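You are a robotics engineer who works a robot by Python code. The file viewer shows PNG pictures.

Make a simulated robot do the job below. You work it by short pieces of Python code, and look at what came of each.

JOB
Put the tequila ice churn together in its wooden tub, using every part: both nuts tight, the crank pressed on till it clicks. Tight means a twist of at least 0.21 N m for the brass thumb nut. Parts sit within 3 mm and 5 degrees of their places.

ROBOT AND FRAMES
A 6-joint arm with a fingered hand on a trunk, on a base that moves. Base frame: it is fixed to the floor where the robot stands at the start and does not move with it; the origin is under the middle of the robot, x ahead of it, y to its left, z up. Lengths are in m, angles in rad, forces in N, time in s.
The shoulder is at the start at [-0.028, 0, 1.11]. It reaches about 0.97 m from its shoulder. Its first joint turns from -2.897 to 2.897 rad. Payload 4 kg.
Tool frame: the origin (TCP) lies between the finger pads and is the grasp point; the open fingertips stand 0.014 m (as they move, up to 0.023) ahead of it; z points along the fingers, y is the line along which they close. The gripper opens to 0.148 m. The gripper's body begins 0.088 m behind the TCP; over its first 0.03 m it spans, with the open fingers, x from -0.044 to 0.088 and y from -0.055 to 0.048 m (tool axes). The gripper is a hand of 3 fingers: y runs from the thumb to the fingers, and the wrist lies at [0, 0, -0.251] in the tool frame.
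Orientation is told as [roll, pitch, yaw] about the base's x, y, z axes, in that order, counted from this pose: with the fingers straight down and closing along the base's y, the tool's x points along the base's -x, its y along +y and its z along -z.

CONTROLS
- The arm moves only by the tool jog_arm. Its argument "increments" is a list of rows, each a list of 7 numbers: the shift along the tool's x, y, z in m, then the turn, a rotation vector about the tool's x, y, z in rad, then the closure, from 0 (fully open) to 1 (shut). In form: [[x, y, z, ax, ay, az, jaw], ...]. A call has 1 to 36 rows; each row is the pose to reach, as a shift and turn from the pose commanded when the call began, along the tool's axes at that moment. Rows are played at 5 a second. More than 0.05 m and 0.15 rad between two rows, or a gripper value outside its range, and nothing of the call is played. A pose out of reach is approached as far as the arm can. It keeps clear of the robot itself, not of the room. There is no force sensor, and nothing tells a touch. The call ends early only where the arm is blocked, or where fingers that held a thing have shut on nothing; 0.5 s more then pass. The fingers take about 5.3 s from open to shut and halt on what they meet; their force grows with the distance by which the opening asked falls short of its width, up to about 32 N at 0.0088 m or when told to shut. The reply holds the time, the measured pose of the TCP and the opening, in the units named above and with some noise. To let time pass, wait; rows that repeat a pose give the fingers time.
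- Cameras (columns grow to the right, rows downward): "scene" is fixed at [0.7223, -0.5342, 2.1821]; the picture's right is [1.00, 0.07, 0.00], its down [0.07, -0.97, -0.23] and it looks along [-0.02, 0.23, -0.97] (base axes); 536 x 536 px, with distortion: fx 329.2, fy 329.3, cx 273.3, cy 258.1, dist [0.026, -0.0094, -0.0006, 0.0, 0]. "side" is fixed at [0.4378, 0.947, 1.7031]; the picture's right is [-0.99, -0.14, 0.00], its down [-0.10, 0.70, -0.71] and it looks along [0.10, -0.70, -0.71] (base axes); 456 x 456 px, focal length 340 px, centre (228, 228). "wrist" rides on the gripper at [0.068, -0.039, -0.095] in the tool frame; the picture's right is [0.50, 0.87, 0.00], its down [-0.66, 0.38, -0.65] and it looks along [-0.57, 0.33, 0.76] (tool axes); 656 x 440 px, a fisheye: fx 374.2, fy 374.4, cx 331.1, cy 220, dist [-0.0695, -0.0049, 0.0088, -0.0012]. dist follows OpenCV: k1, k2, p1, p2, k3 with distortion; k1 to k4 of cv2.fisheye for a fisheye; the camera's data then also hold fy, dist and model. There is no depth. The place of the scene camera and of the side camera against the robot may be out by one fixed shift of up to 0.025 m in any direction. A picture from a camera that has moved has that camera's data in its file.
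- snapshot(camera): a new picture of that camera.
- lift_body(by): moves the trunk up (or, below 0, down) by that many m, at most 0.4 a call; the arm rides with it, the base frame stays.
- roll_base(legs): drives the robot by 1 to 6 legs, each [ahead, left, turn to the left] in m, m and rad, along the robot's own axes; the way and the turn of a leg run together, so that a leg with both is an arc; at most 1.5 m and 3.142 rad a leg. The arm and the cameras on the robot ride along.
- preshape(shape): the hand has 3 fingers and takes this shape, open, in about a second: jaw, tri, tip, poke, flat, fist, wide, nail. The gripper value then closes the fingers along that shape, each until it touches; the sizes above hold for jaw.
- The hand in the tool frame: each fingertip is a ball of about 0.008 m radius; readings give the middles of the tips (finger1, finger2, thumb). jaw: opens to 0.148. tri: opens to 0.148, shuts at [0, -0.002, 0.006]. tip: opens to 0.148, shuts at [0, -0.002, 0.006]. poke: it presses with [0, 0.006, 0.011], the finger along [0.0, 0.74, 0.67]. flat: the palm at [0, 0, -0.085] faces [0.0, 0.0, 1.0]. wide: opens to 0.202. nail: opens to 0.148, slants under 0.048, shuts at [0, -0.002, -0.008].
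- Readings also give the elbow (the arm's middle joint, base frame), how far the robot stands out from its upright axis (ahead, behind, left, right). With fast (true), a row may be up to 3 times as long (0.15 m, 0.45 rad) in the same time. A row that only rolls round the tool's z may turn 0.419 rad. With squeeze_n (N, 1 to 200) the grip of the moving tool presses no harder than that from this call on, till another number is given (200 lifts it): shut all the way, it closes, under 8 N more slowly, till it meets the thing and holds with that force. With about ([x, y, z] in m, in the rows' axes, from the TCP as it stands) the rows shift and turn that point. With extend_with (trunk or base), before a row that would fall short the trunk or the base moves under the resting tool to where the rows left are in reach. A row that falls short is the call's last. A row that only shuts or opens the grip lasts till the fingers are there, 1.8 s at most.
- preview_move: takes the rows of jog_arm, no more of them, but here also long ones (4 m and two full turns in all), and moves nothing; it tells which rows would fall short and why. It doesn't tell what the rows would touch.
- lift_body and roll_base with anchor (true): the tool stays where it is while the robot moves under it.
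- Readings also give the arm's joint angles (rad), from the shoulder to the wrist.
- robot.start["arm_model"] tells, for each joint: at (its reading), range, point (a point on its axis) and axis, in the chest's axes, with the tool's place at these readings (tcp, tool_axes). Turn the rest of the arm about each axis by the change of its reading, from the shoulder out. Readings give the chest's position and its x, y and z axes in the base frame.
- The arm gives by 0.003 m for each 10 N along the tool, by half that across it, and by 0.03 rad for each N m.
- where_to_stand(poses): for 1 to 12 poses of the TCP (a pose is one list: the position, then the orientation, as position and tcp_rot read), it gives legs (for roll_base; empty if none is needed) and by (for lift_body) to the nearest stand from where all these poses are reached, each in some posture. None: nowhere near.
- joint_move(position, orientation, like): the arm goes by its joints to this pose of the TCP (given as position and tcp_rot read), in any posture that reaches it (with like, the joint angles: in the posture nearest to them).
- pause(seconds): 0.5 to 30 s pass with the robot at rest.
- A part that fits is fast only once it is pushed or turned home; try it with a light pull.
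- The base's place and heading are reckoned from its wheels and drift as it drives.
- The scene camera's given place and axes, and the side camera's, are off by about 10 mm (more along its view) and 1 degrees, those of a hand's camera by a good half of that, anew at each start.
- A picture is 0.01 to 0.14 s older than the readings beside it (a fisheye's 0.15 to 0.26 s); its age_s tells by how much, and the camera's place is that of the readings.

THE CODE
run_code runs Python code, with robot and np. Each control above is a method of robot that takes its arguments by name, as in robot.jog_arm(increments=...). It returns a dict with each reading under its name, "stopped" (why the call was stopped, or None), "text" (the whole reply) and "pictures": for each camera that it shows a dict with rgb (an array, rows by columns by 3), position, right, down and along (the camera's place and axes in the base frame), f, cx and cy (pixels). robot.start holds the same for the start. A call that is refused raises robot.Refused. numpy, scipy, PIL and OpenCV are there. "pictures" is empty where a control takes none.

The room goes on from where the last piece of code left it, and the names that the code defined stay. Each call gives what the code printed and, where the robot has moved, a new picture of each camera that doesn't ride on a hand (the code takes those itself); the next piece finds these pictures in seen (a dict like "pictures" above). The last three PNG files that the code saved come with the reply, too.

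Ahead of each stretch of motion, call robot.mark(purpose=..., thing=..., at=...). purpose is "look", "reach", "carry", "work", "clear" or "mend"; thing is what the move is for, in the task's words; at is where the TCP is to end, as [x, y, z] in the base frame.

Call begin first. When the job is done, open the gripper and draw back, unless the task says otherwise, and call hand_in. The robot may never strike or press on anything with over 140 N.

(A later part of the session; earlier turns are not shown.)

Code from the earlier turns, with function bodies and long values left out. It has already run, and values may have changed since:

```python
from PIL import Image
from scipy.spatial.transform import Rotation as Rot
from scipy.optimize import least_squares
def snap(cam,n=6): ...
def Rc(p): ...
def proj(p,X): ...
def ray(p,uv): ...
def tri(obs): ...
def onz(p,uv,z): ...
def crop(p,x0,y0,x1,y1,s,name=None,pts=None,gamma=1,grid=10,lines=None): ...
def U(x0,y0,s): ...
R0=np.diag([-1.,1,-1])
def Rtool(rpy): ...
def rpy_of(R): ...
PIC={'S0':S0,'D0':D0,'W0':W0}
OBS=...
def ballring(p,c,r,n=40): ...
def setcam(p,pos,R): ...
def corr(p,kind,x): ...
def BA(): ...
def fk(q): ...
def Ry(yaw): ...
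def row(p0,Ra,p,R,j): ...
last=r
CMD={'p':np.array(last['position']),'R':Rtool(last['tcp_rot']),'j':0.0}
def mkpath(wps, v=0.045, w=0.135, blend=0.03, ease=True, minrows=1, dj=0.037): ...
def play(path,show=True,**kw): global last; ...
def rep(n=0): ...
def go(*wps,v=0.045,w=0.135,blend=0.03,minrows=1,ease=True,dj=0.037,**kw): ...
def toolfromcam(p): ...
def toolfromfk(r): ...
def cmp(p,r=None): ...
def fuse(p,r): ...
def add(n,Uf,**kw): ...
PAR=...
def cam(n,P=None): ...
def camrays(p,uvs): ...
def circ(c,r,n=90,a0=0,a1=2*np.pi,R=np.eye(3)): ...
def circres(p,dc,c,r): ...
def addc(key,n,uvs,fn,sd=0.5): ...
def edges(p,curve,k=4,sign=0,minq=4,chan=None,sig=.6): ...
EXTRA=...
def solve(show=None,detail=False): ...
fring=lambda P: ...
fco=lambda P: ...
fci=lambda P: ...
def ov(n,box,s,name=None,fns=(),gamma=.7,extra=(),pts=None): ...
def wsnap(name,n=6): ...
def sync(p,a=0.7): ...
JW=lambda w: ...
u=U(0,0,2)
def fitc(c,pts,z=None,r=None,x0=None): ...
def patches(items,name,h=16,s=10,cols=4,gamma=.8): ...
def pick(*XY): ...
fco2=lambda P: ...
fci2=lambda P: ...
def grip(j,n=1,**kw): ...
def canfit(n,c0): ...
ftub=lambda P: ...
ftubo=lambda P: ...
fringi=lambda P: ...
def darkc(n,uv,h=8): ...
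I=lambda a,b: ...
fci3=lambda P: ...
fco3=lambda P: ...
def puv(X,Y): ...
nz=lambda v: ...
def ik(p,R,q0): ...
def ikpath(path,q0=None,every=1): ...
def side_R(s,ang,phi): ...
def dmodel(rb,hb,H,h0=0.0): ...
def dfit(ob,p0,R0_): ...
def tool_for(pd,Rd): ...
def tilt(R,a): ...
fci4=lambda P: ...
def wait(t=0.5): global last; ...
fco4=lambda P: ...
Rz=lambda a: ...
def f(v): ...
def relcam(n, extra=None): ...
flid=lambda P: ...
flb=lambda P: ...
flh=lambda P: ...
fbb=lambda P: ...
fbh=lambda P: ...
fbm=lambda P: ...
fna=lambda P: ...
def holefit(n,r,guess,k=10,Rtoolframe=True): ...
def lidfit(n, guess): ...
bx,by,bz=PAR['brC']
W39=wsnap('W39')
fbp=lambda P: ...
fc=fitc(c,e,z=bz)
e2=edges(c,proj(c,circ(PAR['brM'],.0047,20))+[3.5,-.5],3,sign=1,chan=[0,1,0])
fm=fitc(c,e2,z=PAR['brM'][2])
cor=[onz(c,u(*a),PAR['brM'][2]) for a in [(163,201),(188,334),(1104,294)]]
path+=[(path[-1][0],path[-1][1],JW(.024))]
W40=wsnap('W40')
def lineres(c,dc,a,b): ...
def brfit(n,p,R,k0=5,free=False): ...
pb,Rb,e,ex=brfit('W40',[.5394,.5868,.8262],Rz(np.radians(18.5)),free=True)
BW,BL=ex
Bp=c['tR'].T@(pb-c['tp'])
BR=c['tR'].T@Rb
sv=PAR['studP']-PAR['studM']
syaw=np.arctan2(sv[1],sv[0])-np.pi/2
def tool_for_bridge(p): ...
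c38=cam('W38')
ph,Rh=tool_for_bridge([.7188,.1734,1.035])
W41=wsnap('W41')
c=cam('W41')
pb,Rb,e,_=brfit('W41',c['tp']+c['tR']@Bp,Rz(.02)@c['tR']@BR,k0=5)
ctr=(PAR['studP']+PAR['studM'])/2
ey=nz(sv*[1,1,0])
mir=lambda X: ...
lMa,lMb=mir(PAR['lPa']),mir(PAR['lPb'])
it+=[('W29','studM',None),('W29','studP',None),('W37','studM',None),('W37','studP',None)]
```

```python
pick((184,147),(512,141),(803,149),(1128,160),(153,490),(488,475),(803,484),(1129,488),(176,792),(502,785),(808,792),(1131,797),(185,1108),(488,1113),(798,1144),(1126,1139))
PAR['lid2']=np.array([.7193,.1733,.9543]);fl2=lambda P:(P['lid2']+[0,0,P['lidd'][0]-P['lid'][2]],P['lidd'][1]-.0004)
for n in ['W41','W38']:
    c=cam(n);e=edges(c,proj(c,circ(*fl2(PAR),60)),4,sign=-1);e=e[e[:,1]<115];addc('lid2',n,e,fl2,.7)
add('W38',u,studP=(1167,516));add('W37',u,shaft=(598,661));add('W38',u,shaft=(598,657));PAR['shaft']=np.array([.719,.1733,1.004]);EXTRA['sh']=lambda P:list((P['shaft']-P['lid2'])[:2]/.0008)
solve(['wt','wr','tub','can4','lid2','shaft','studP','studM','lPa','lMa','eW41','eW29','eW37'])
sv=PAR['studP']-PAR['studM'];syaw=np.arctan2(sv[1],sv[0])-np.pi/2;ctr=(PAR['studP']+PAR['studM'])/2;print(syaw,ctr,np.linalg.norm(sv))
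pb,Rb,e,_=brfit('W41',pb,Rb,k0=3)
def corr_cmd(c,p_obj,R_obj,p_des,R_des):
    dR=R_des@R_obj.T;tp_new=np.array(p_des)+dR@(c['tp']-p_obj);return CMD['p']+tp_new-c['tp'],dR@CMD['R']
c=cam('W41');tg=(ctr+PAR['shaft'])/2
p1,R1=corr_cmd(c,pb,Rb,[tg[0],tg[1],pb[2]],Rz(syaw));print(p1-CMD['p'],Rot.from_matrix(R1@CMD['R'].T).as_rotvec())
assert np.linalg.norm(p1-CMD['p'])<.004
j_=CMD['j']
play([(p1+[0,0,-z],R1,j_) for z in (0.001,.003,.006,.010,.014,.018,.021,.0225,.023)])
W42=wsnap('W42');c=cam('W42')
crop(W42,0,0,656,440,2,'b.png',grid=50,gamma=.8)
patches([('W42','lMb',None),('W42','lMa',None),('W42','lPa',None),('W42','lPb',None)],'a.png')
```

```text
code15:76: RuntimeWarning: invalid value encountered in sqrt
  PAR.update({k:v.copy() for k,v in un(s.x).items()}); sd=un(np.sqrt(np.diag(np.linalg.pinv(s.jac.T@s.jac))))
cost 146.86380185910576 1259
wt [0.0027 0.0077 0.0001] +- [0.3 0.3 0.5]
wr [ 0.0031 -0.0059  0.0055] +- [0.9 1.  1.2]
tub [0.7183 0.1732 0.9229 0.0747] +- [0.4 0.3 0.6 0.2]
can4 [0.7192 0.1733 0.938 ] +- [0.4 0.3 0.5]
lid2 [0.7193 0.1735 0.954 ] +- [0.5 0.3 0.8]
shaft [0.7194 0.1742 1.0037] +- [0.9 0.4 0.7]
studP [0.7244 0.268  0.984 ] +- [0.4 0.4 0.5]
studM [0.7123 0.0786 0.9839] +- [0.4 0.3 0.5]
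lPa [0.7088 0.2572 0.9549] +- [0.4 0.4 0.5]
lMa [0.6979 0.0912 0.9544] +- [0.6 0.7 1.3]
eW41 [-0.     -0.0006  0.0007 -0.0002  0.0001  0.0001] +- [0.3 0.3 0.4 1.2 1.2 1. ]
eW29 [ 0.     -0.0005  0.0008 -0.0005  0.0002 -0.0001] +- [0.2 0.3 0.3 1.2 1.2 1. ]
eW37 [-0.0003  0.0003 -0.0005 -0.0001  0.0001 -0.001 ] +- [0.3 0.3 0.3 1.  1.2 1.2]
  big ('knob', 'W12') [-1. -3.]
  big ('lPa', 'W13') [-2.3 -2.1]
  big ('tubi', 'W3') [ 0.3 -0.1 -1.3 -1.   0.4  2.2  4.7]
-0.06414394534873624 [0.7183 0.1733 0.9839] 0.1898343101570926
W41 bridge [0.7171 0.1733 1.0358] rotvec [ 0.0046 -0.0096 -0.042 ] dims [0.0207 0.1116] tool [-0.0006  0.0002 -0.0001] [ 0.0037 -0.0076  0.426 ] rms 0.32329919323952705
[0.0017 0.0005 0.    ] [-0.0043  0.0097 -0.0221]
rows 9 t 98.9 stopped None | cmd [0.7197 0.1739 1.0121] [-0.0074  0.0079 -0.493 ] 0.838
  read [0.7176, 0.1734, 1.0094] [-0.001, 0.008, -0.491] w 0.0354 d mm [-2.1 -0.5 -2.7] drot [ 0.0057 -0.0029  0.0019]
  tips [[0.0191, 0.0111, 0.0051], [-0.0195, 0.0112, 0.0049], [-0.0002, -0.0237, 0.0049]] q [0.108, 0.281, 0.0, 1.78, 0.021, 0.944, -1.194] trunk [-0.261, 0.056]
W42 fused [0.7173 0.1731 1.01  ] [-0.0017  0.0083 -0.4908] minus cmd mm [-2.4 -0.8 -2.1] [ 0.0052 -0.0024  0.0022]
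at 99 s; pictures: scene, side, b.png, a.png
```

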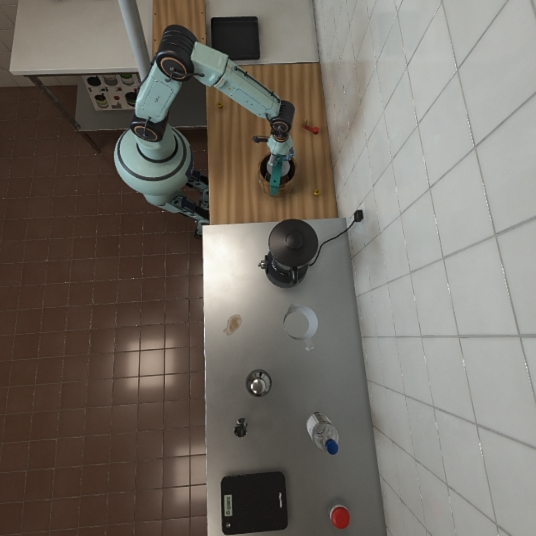

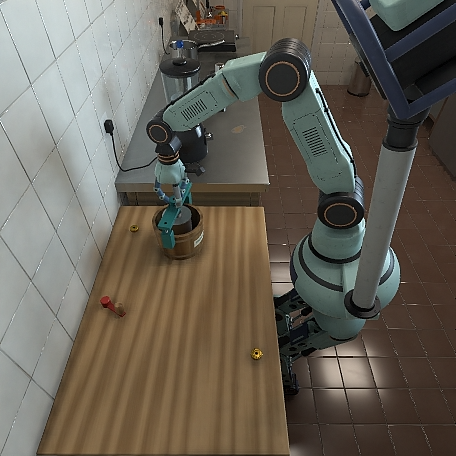

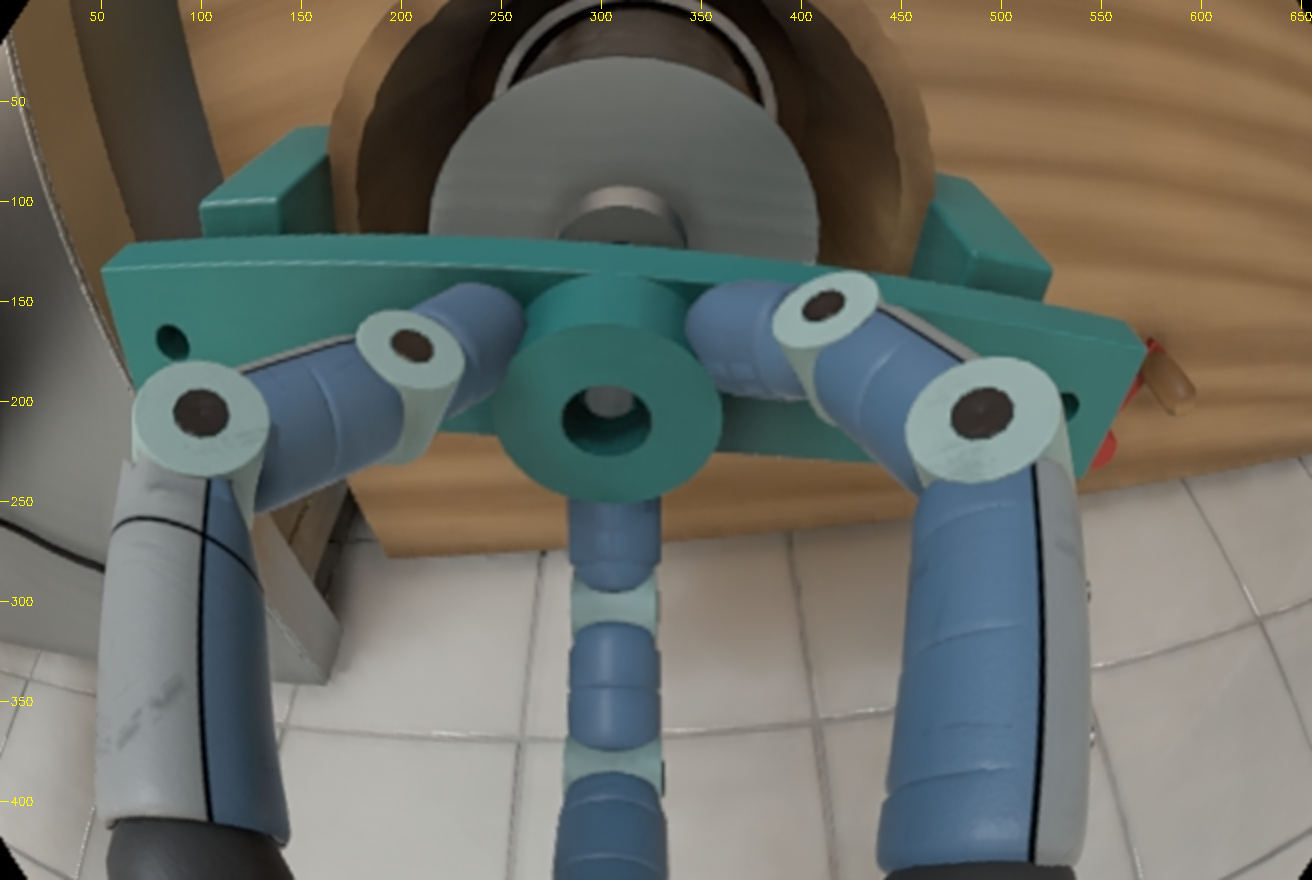

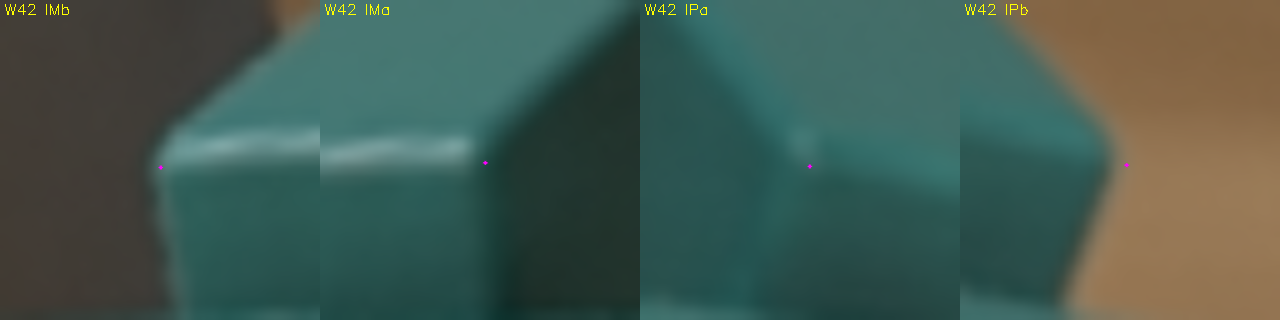

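```python
def reg(n,circles=(),sd=(.001,.002)):
    pts=[(k,uv) for k in OBS for m,uv in OBS[k] if m==n and k in PAR];D=[(camrays(PIC[n],e),cc,r) for e,cc,r in circles]
    def f(v):
        P=dict(PAR);P['e'+n]=v;c=cam(n,P)
        return np.concatenate([(proj(c,P[k])[0]-uv)/.4 for k,uv in pts]+[circres(c,dc,np.array(cc),r)/.8 for dc,cc,r in D]+[v[:3]/sd[0],v[3:]/sd[1]])
    s=least_squares(f,np.zeros(6),x_scale=.001,loss='soft_l1');PAR['e'+n]=s.x;print('reg',n,s.x,np.round(s.fun[:2*len(pts)],1));return cam(n)
pick((152,152),(481,146),(803,143),(1118,149))
c=reg('W42')
pb,Rb,e,_=brfit('W42',c['tp']+c['tR']@Bp,Rz(.02)@c['tR']@BR,k0=3)
print('M',(pb+Rb@[0,-.095,-.024]-PAR['studM'])*1e3,'P',(pb+Rb@[0,.095,-.024]-PAR['studP'])*1e3)
```

```text
reg W42 [ 0.0007  0.0004  0.0004  0.0006 -0.0001  0.    ] [-0.3  1.   0.4 -0.6  0.7 -0.  -0.6 -0. ]
W42 bridge [0.7186 0.1734 1.0106] rotvec [ 0.0043 -0.0016 -0.0647] dims [0.0207 0.1116] tool [-0.0005  0.0002 -0.0002] [ 0.0039 -0.009   0.4261] rms 0.3176272316431941
M [0.26   0.1164 2.3219] P [0.3741 0.2733 2.976 ]
at 99 s; pictures: none, as the robot has not moved
```

```python
p1=CMD['p']+[-.0002,-.0002,0];R1=CMD['R'];z0=last['position'][2]
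play([(p1+[0,0,-z],R1,j_) for z in (0.002,.0045,.007,.009)])
if z0-last['position'][2]>.0065:
    play([(p1+[0,0,-z],R1,j_) for z in (0.013,.019,.025,.029,.032,.0345)])
W43=wsnap('W43');c=cam('W43')
crop(W43,0,0,656,440,2,'b.png',grid=50,gamma=.8,pts=proj(c,[PAR[k] for k in ['studP','studM','shaft']]))
pb,Rb,e,_=brfit('W43',c['tp']+c['tR']@Bp,Rz(.02)@c['tR']@BR,k0=3)
```

```text
rows 4 t 100.0 stopped None | cmd [0.7195 0.1737 1.0031] [-0.0074  0.0079 -0.493 ] 0.838
  read [0.7174, 0.1746, 1.003] [-0.001, 0.01, -0.491] w 0.0354 d mm [-2.1  0.9 -0.1] drot [ 0.0066 -0.0011  0.0019]
  tips [[0.0191, 0.0111, 0.0051], [-0.0195, 0.0112, 0.0049], [-0.0002, -0.0237, 0.0049]] q [0.106, 0.293, 0.0, 1.787, 0.023, 0.925, -1.194] trunk [-0.261, 0.056]
W43 fused [0.7178 0.1739 1.0023] [-0.0015  0.0094 -0.4906] minus cmd mm [-1.7  0.2 -0.7] [ 0.0059 -0.0015  0.0024]
W43 bridge [0.7183 0.1738 1.0026] rotvec [ 0.005  -0.0013 -0.0641] dims [0.0207 0.1116] tool [-0.0005  0.0001 -0.0003] [ 0.0046 -0.0096  0.4265] rms 0.2873608509925065
at 100 s; pictures: scene, side, b.png
```

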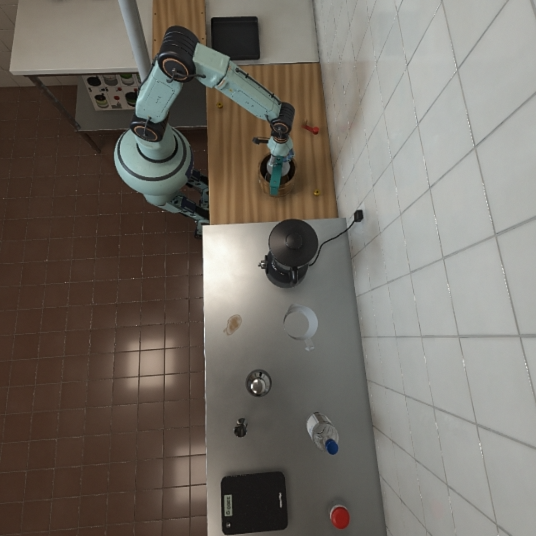

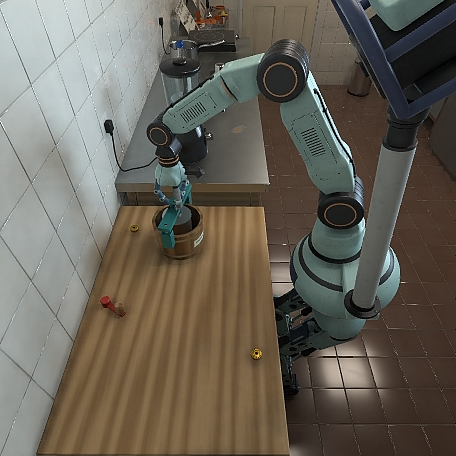

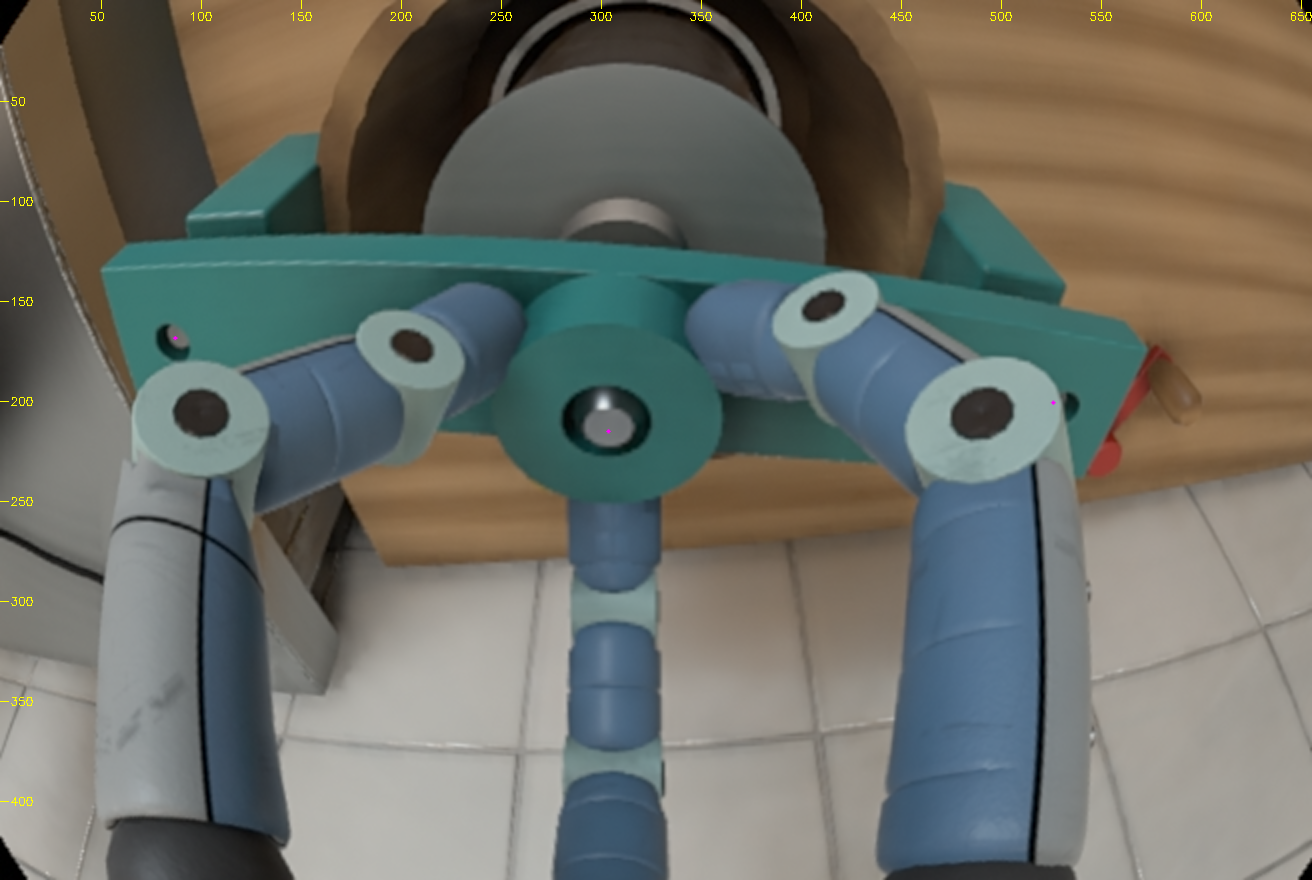

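```python
play([(p1+[0,0,-z],R1,j_) for z in (0.013,.019,.025,.029,.032,.0348)])
W44=wsnap('W44');c=cam('W44')
crop(W44,0,0,656,440,2,'b.png',grid=50,gamma=.8,pts=proj(c,[PAR[k] for k in ['studP','studM','shaft']]));
```

```text
rows 6 t 101.4 stopped None | cmd [0.7195 0.1737 0.9773] [-0.0074  0.0079 -0.493 ] 0.838
  read [0.7179, 0.1741, 0.9852] [-0.005, 0.005, -0.491] w 0.0362 d mm [-1.6  0.4  7.9] drot [ 0.0008 -0.0037  0.002 ]
  tips [[0.0191, 0.0111, 0.0051], [-0.0195, 0.0112, 0.0049], [-0.0002, -0.0237, 0.0049]] q [0.105, 0.321, 0.0, 1.805, 0.014, 0.876, -1.187] trunk [-0.261, 0.056]
W44 fused [0.7183 0.1732 0.984 ] [-0.0057  0.0038 -0.4915] minus cmd mm [-1.2 -0.5  6.8] [-0.0005 -0.0044  0.0014]
at 101 s; pictures: scene, side, b.png
```

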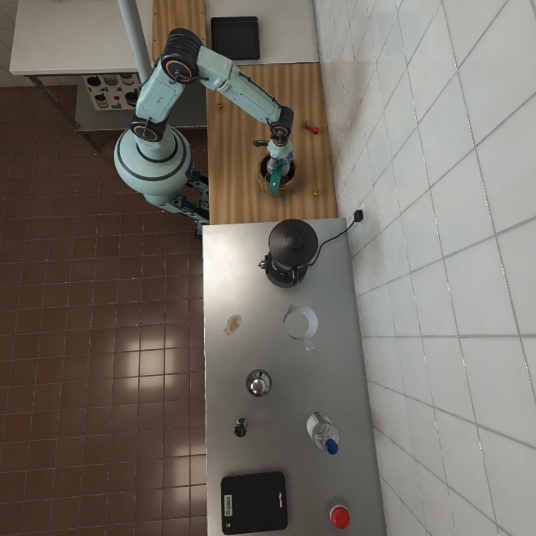

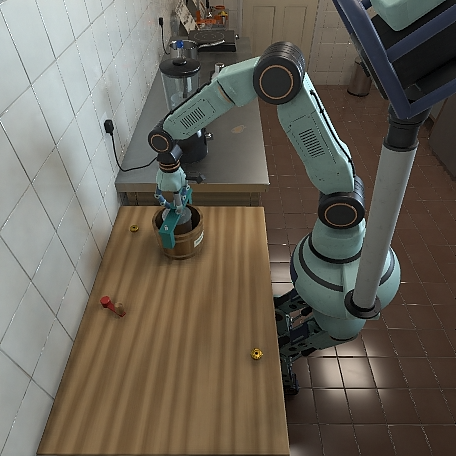

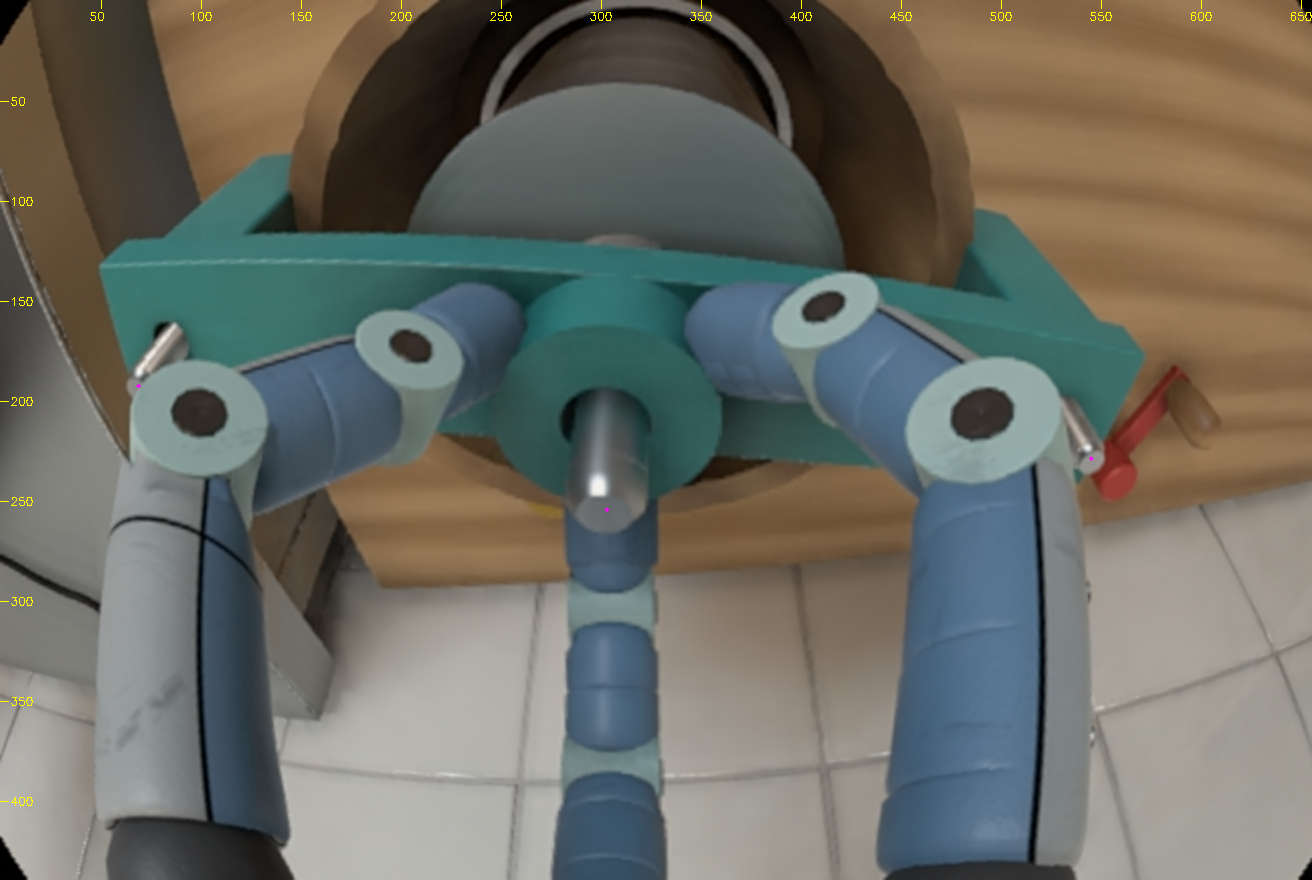

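```python
pb,Rb,e,_=brfit('W44',c['tp']+c['tR']@Bp,Rz(.01)@c['tR']@BR,k0=3)
patches([('W40','t',u(102,260)),('W40','b',u(127,237)),('W40','t',u(1142,355)),('W40','b',u(1119,327)),('W32','t',u(1178,167)),('W32','b',u(1148,147)),('W44','studM',None),('W44','studP',None),('W44','t',u(100,265)),('W44','b',u(126,240)),('W44','t',u(1143,352)),('W44','b',u(1121,326))],'a.png')
c29=cam('W29');sP=PAR['studP'];sM=PAR['studM']
Image.fromarray(np.hstack([crop(c29,500,140,570,220,9,lines=[proj(c29,circ([sP[0],sP[1],z],.0038)) for z in (.955,.959)]),crop(c29,65,140,135,220,9,lines=[proj(c29,circ([sM[0],sM[1],z],.0038)) for z in (.955,.959)])])).save('b.png')
```

```text
W44 bridge [0.7187 0.1729 0.9847] rotvec [-0.0022 -0.0119 -0.0745] dims [0.0207 0.1116] tool [-0.0005 -0.     -0.0007] [ 0.0056 -0.017   0.417 ] rms 0.5907636647308955
at 101 s; pictures: a.png, b.png
```

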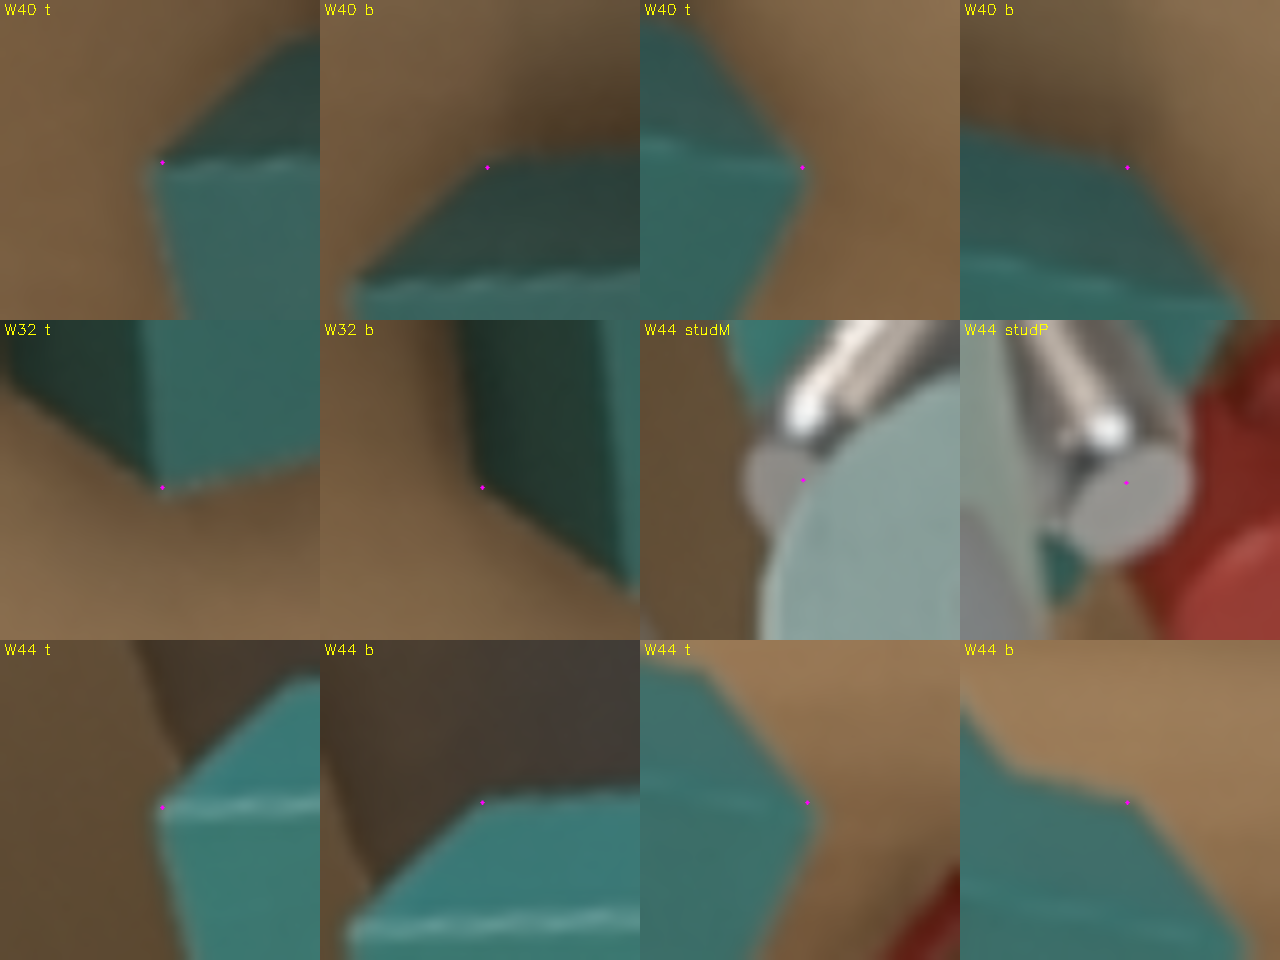

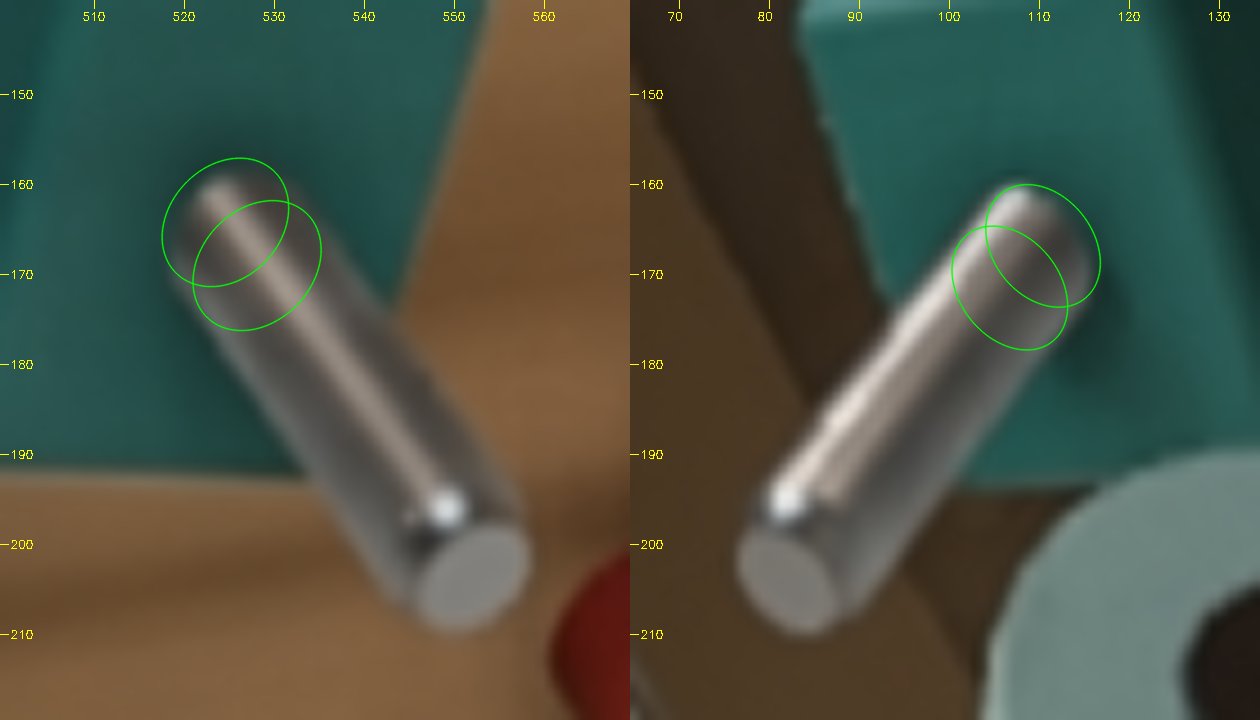

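```python
def vert(c,uvt,uvb,zt):
    X=onz(c,uvt,zt);s=least_squares(lambda v:proj(c,[X[0],X[1],v[0]])[0]-uvb,[zt-.01]);return X,zt-s.x[0],s.fun
print(vert(cam('W40'),puv(146,168),puv(485,163),.81),vert(cam('W40'),puv(812,176),puv(1127,165),.81),vert(cam('W32'),puv(161,499),puv(476,485),.81))
pick((795,494),(1132,503));c=reg('W44')
for z in (.966,.967,.968,.969):
    a=vert(c,puv(153,810),puv(484,797),z);b=vert(c,puv(824,818),puv(1136,803),z);print(z,a,b,np.linalg.norm(a[0]-b[0]),(a[0]+b[0])/2)
print(np.linalg.norm(onz(cam('W40'),puv(146,168),.81)-onz(cam('W40'),puv(812,176),.81)))
```

```text
(array([0.5582, 0.4754, 0.81  ]), np.float64(0.011550584268041897), array([-0.1984, -0.2196])) (array([0.4867, 0.687 , 0.81  ]), np.float64(0.012154255154716354), array([ 0.335 , -0.2717])) (array([0.5939, 0.4847, 0.81  ]), np.float64(0.011661698048273772), array([-0.1866,  0.2709]))
reg W44 [-0.0002 -0.     -0.0008 -0.0005  0.      0.0007] [-0.  -0.2  0.   0.1]
0.966 (array([0.6925, 0.0608, 0.966 ]), np.float64(0.012202024930275557), array([0.1431, 0.1595])) (array([0.7092, 0.2872, 0.966 ]), np.float64(0.011722464351588524), array([ 0.1262, -0.1033])) 0.22697356581753866 [0.7008 0.174  0.966 ]
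0.967 (array([0.692 , 0.0619, 0.967 ]), np.float64(0.012093658381418071), array([0.1431, 0.1595])) (array([0.7086, 0.2862, 0.967 ]), np.float64(0.01161835679425216), array([ 0.1262, -0.1033])) 0.2249578067788457 [0.7003 0.174  0.967 ]
0.968 (array([0.6916, 0.0629, 0.968 ]), np.float64(0.011985291832633749), array([0.1431, 0.1595])) (array([0.708 , 0.2853, 0.968 ]), np.float64(0.011514249237684404), array([ 0.1262, -0.1033])) 0.2229420477401527 [0.6998 0.1741 0.968 ]
0.969 (array([0.6911, 0.064 , 0.969 ]), np.float64(0.01187692528347628), array([0.1431, 0.1595])) (array([0.7074, 0.2843, 0.969 ]), np.float64(0.011410141680276209), array([ 0.1262, -0.1033])) 0.2209262887014597 [0.6992 0.1741 0.969 ]
0.22332647768921093
at 101 s; pictures: none, as the robot has not moved
```

```python
robot.mark(purpose='clear',thing='bridge',at=[0.7186,0.1733,1.05])
p0=CMD['p']+[0,0,.0065]
play([(p0,CMD['R'],CMD['j']-.03),(p0,CMD['R'],JW(.052))])
W45=wsnap('W45');sync(W45,.6)
nx,ny,nzz=PAR['nutA']
robot.mark(purpose='reach',thing='brass thumb nut',at=[float(nx),float(ny),0.816])
go(([.7186,.1735,1.055],-0.4,None),([.46,.49,1.0],0.45,JW(.048)),([nx,ny,0.90],0.6,None),([nx,ny,0.84],None,None),v=0.04,blend=0.03)
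W46=wsnap('W46');c=cam('W46')
ov('W46',(0,0,656,440),2,'a.png',[fna]);crop(W46,240,90,380,210,8,'c.png',gamma=.8);crop(W45,0,0,656,440,2,'b.png',grid=50,gamma=.8);
```

```text
rows 2 t 103.0 stopped None | cmd [0.7195 0.1737 0.9838] [-0.0074  0.0079 -0.493 ] 0.649
  read [0.7173, 0.1722, 0.9831] [-0.001, 0.008, -0.489] w 0.0465 d mm [-2.2 -1.5 -0.7] drot [ 0.0057 -0.0029  0.0039]
  tips [[0.0212, 0.0124, 0.0033], [-0.0204, 0.0111, 0.0029], [0.0005, -0.0261, 0.0024]] q [0.108, 0.321, 0.0, 1.806, 0.023, 0.876, -1.197] trunk [-0.261, 0.056]
W45 fused [0.7179 0.1724 0.9828] [-0.0012  0.0078 -0.4896] minus cmd mm [-1.6 -1.3 -1. ] [ 0.0054 -0.003   0.0034]
rows 18 t 107.0 stopped None | cmd [0.4129 0.5442 0.84  ] [0.  0.  0.6] 0.676
  read [0.4129, 0.547, 0.8395] [-0.002, -0.002, 0.596] w 0.0493 d mm [-0.   2.8 -0.5] drot [-0.0005 -0.0028 -0.004 ]
  tips [[0.0281, 0.0156, 0.005], [-0.0283, 0.016, 0.0061], [-0.0006, -0.0314, 0.0059]] q [-1.058, 0.489, 0.0, 2.267, -0.398, 0.339, -0.731] trunk [-0.261, 0.056]
W46 fused [0.413  0.547  0.8395] [-0.0024 -0.0011  0.5959] minus cmd mm [ 0.1  2.8 -0.5] [-0.0013 -0.0022 -0.0041]
at 107 s; pictures: scene, side, a.png, c.png, b.png
```

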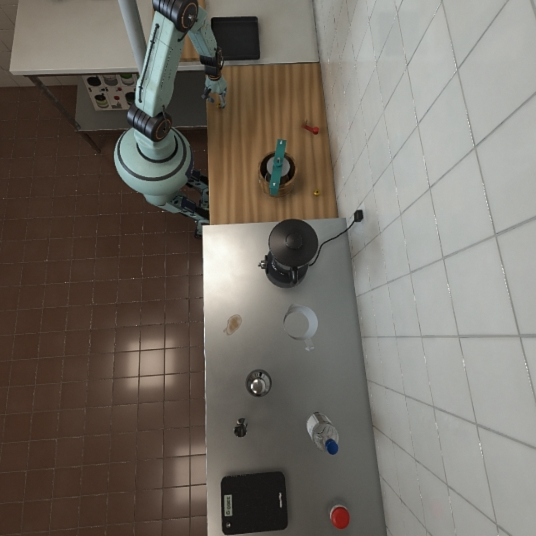

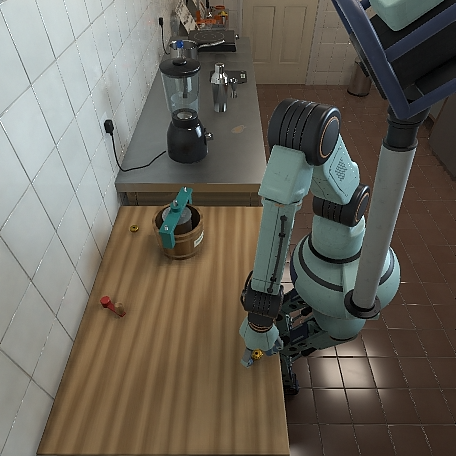

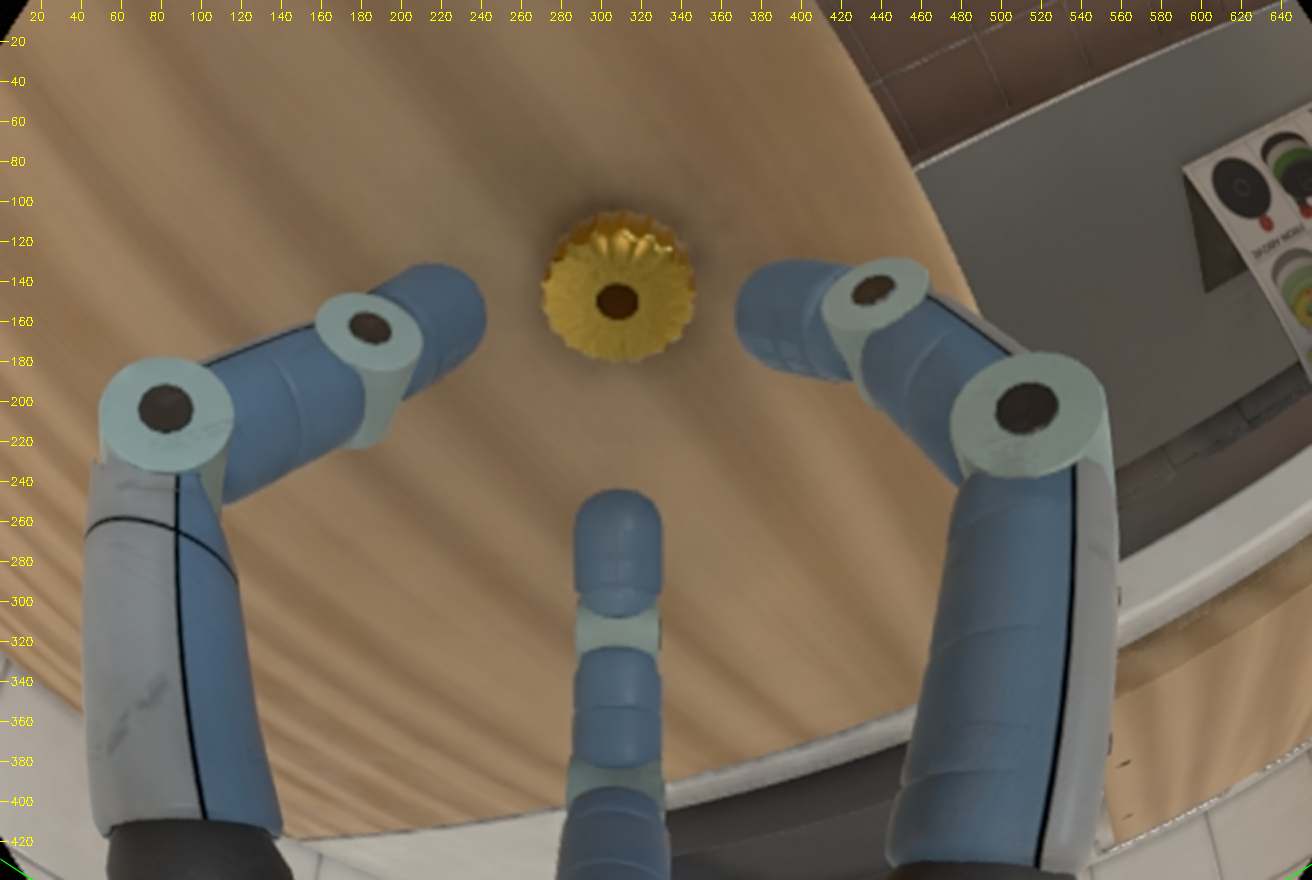

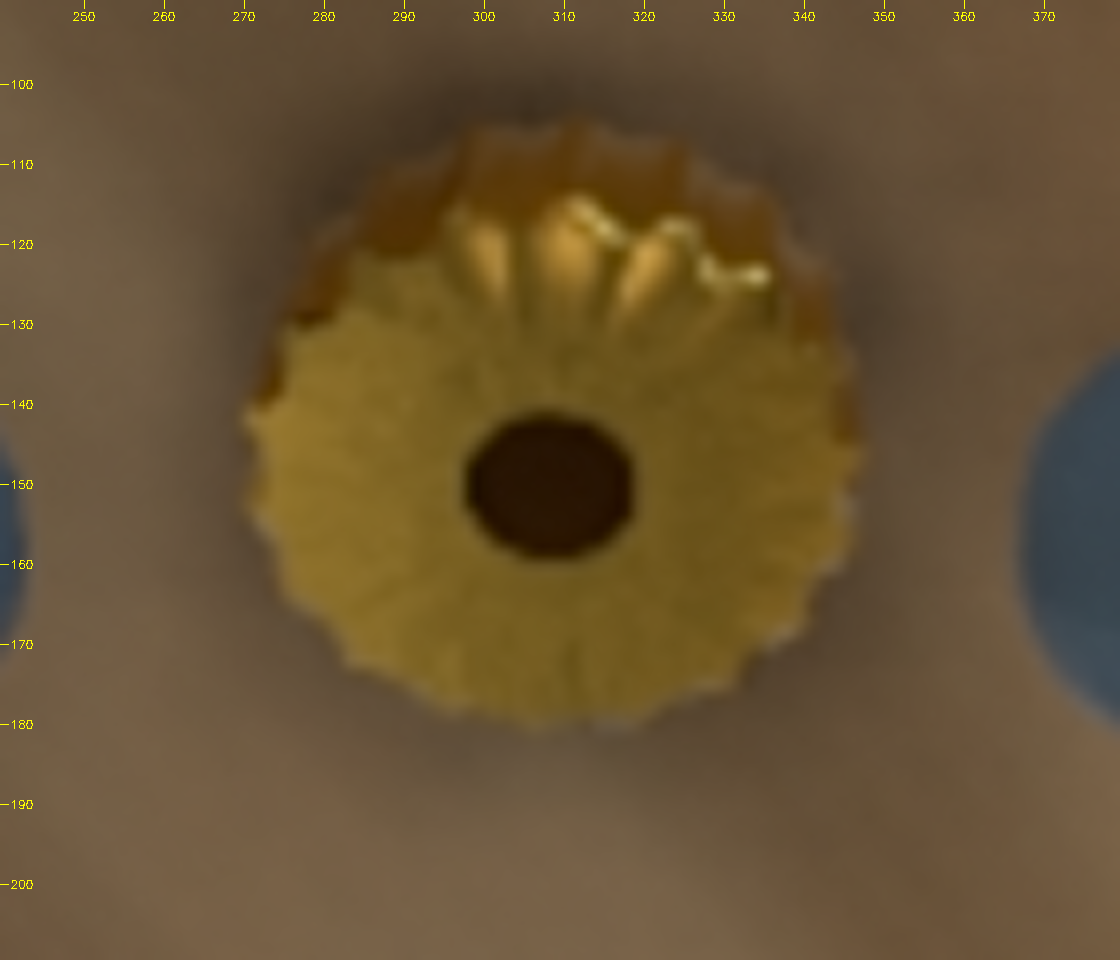

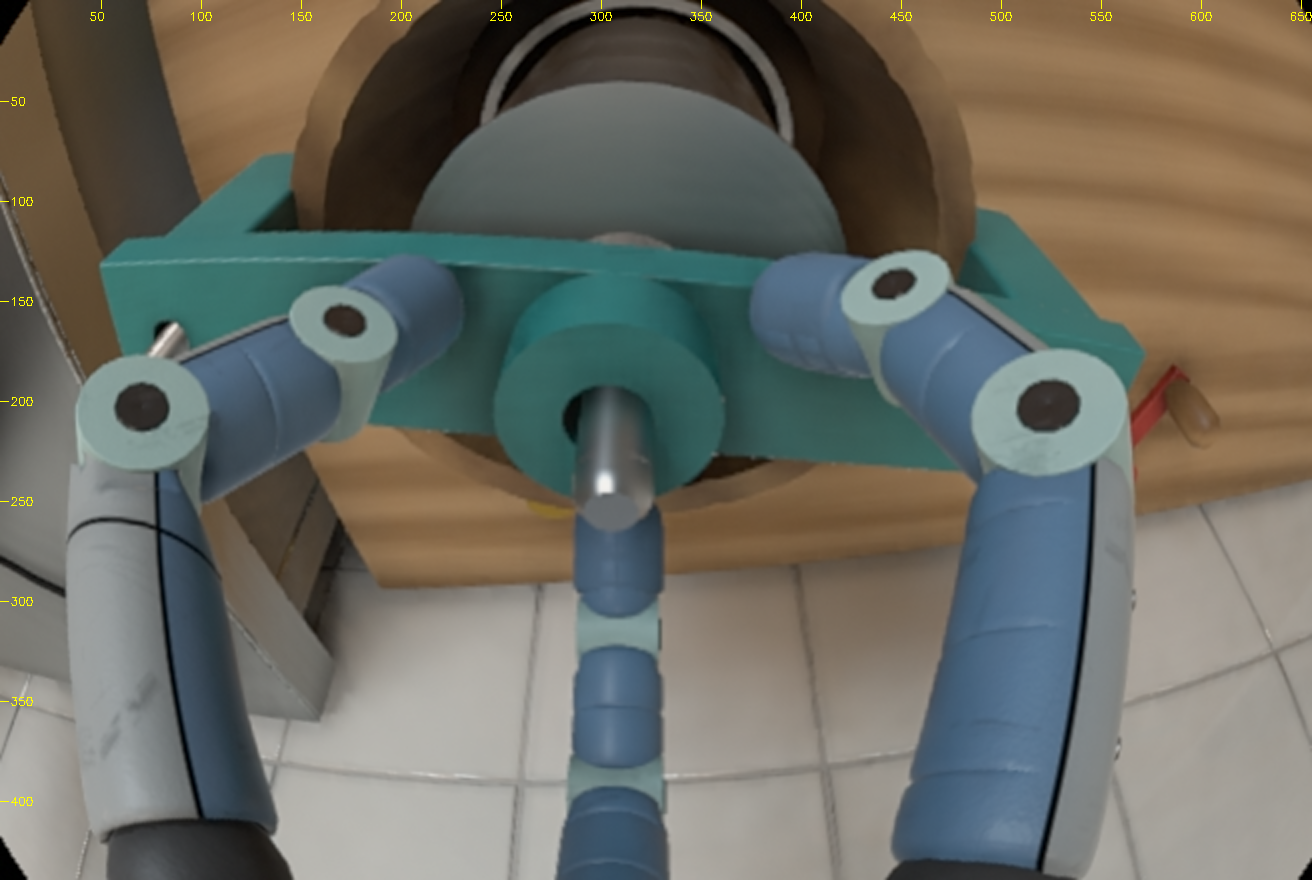

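```python
for k in ['nutd','hubd']: PAR.pop(k,None)
add('W46',I,nutA=darkc('W46',(308.3,150.3),14))
X,r_=tri([(cam(n),uv) for n,uv in OBS['nutA'] if n[0]=='W']);print(X,r_)
c=cam('W46');u8=U(240,90,8)
N=onz(c,OBS['nutA'][-1][1],X[2]);print(N)
dirc=nz((c['position']-N)*[1,1,0])
wid=np.linalg.norm(np.cross(ray(c,u8(243,420)),ray(c,u8(866,455))))*np.linalg.norm(c['position']-N+[0,0,.003]);print('width',wid)
for nm,uv,sg in [('near top',u8(578,197),1),('near bottom',u8(578,116),1),('far top',u8(560,734),-1)]:
    s=least_squares(lambda v:proj(c,np.r_[(N+sg*dirc*wid/2)[:2],v[0]])[0][1:]-uv[1:],[.81]);print(nm,s.x)
sync(W46,.85)
path=mkpath([([N[0],N[1],0.8152],0.6,JW(.042))],v=0.012);path+=[(path[-1][0],path[-1][1],JW(.017))]
play(path,squeeze_n=10)
W47=wsnap('W47');c=cam('W47')
crop(W47,160,100,460,300,4,'a.png',grid=20,gamma=.8);
```

```text
[0.4112 0.5437 0.8114] [array([-0.1, -2.2]), array([-1.4, -2.1]), array([-0.8, -2.9]), array([-1.1, -3.3]), array([0.9, 1.3]), array([-1.1,  4.5])]
[0.4099 0.5421 0.8114]
width 0.02991272563998054
near top [0.8106]
near bottom [0.801]
far top [0.8107]
rows 5 t 109.1 stopped None | cmd [0.4099 0.5421 0.8152] [0.  0.  0.6] 0.885
  read [0.4112, 0.5413, 0.8157] [-0.002, -0.002, 0.596] w 0.0295 d mm [ 1.3 -0.8  0.5] drot [-0.0005 -0.0028 -0.004 ]
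  tips [[0.0176, 0.009, 0.0037], [-0.018, 0.0094, 0.0058], [0.0, -0.02, 0.0047]] q [-1.047, 0.55, 0.0, 2.281, -0.504, 0.269, -0.63] trunk [-0.261, 0.056]
W47 fused [0.4109 0.5412 0.8152] [-0.0021 -0.0019  0.5958] minus cmd mm [ 1.  -0.8  0. ] [-0.0007 -0.0027 -0.0042]
at 109 s; pictures: scene, side, a.png
```

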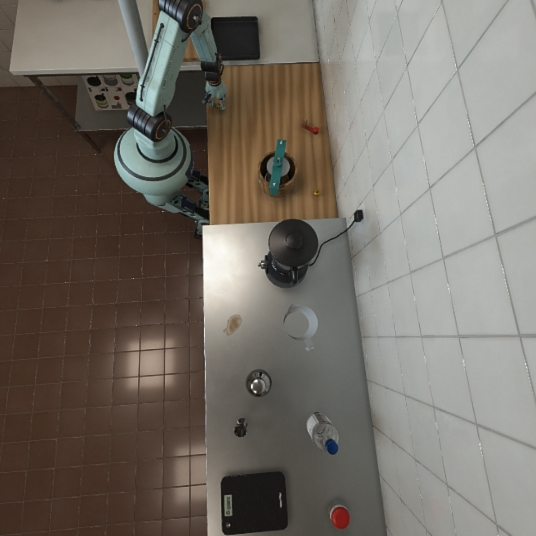

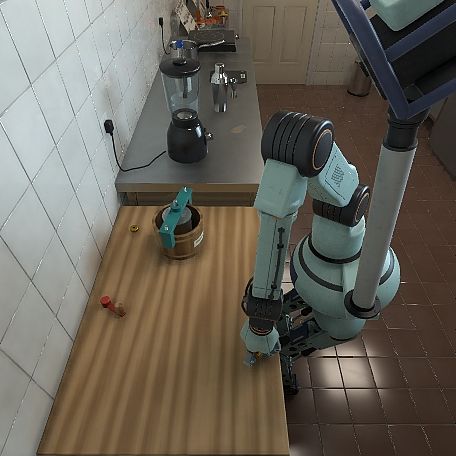

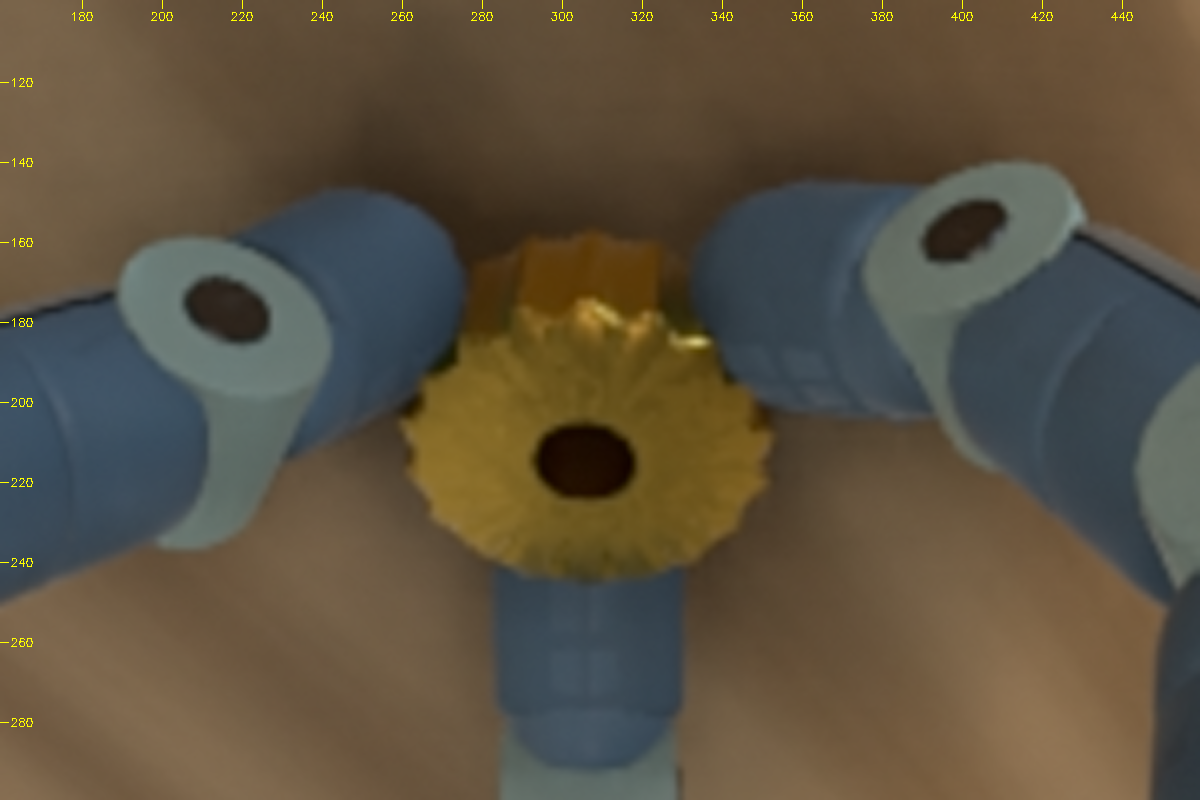

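```python
sync(W47,.6);sP=PAR['studP'].copy();sM=PAR['studM'].copy()
robot.mark(purpose='carry',thing='brass thumb nut',at=[float(sP[0]),float(sP[1]),0.995])
path=mkpath([([N[0],N[1],0.90],0.7,None),([.66,.33,1.045],1.25,None),([sP[0],sP[1],1.04],1.35,None),([sP[0],sP[1],1.024],None,None)],v=0.035,blend=0.04);path+=[path[-1]]
play(path)
W48=wsnap('W48');c=cam('W48');cmp(W48)
crop(W48,160,60,460,300,4,'a.png',grid=20,gamma=.8,pts=proj(c,[sP,PAR['shaft']]));crop(W48,0,0,656,440,2,'b.png',grid=50,gamma=.8,pts=proj(c,[sP,PAR['shaft'],PAR['hub']]));
```

```text
rows 18 t 113.2 stopped None | cmd [0.7244 0.268  1.024 ] [0.   0.   1.35] 0.885
  read [0.7231, 0.2704, 1.0211] [0.002, -0.003, 1.352] w 0.0294 d mm [-1.3  2.4 -2.9] drot [0.0034 0.0013 0.002 ]
  tips [[0.0176, 0.0093, 0.0058], [-0.018, 0.009, 0.0048], [0.0, -0.02, 0.0047]] q [-0.099, 0.278, 0.0, 1.749, -0.012, 0.972, -2.813] trunk [-0.261, 0.056]
W48 fused [0.7228 0.2697 1.0211] [ 0.0026 -0.0032  1.3522] minus cmd mm [-1.6  1.7 -2.9] [0.0037 0.0018 0.0022]
 cam  [0.7226 0.2683 1.0204] [ 0.0012 -0.003   1.3526]
 fk   [0.7228 0.2702 1.0216] [ 0.0039 -0.0035  1.3522]
 read [0.7231, 0.2704, 1.0211] [0.002, -0.003, 1.352] chest [0.2014, 0.2202, 1.1151] [0.1454, 0.0007, 0.9894]
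at 113 s; pictures: scene, side, a.png, b.png
```

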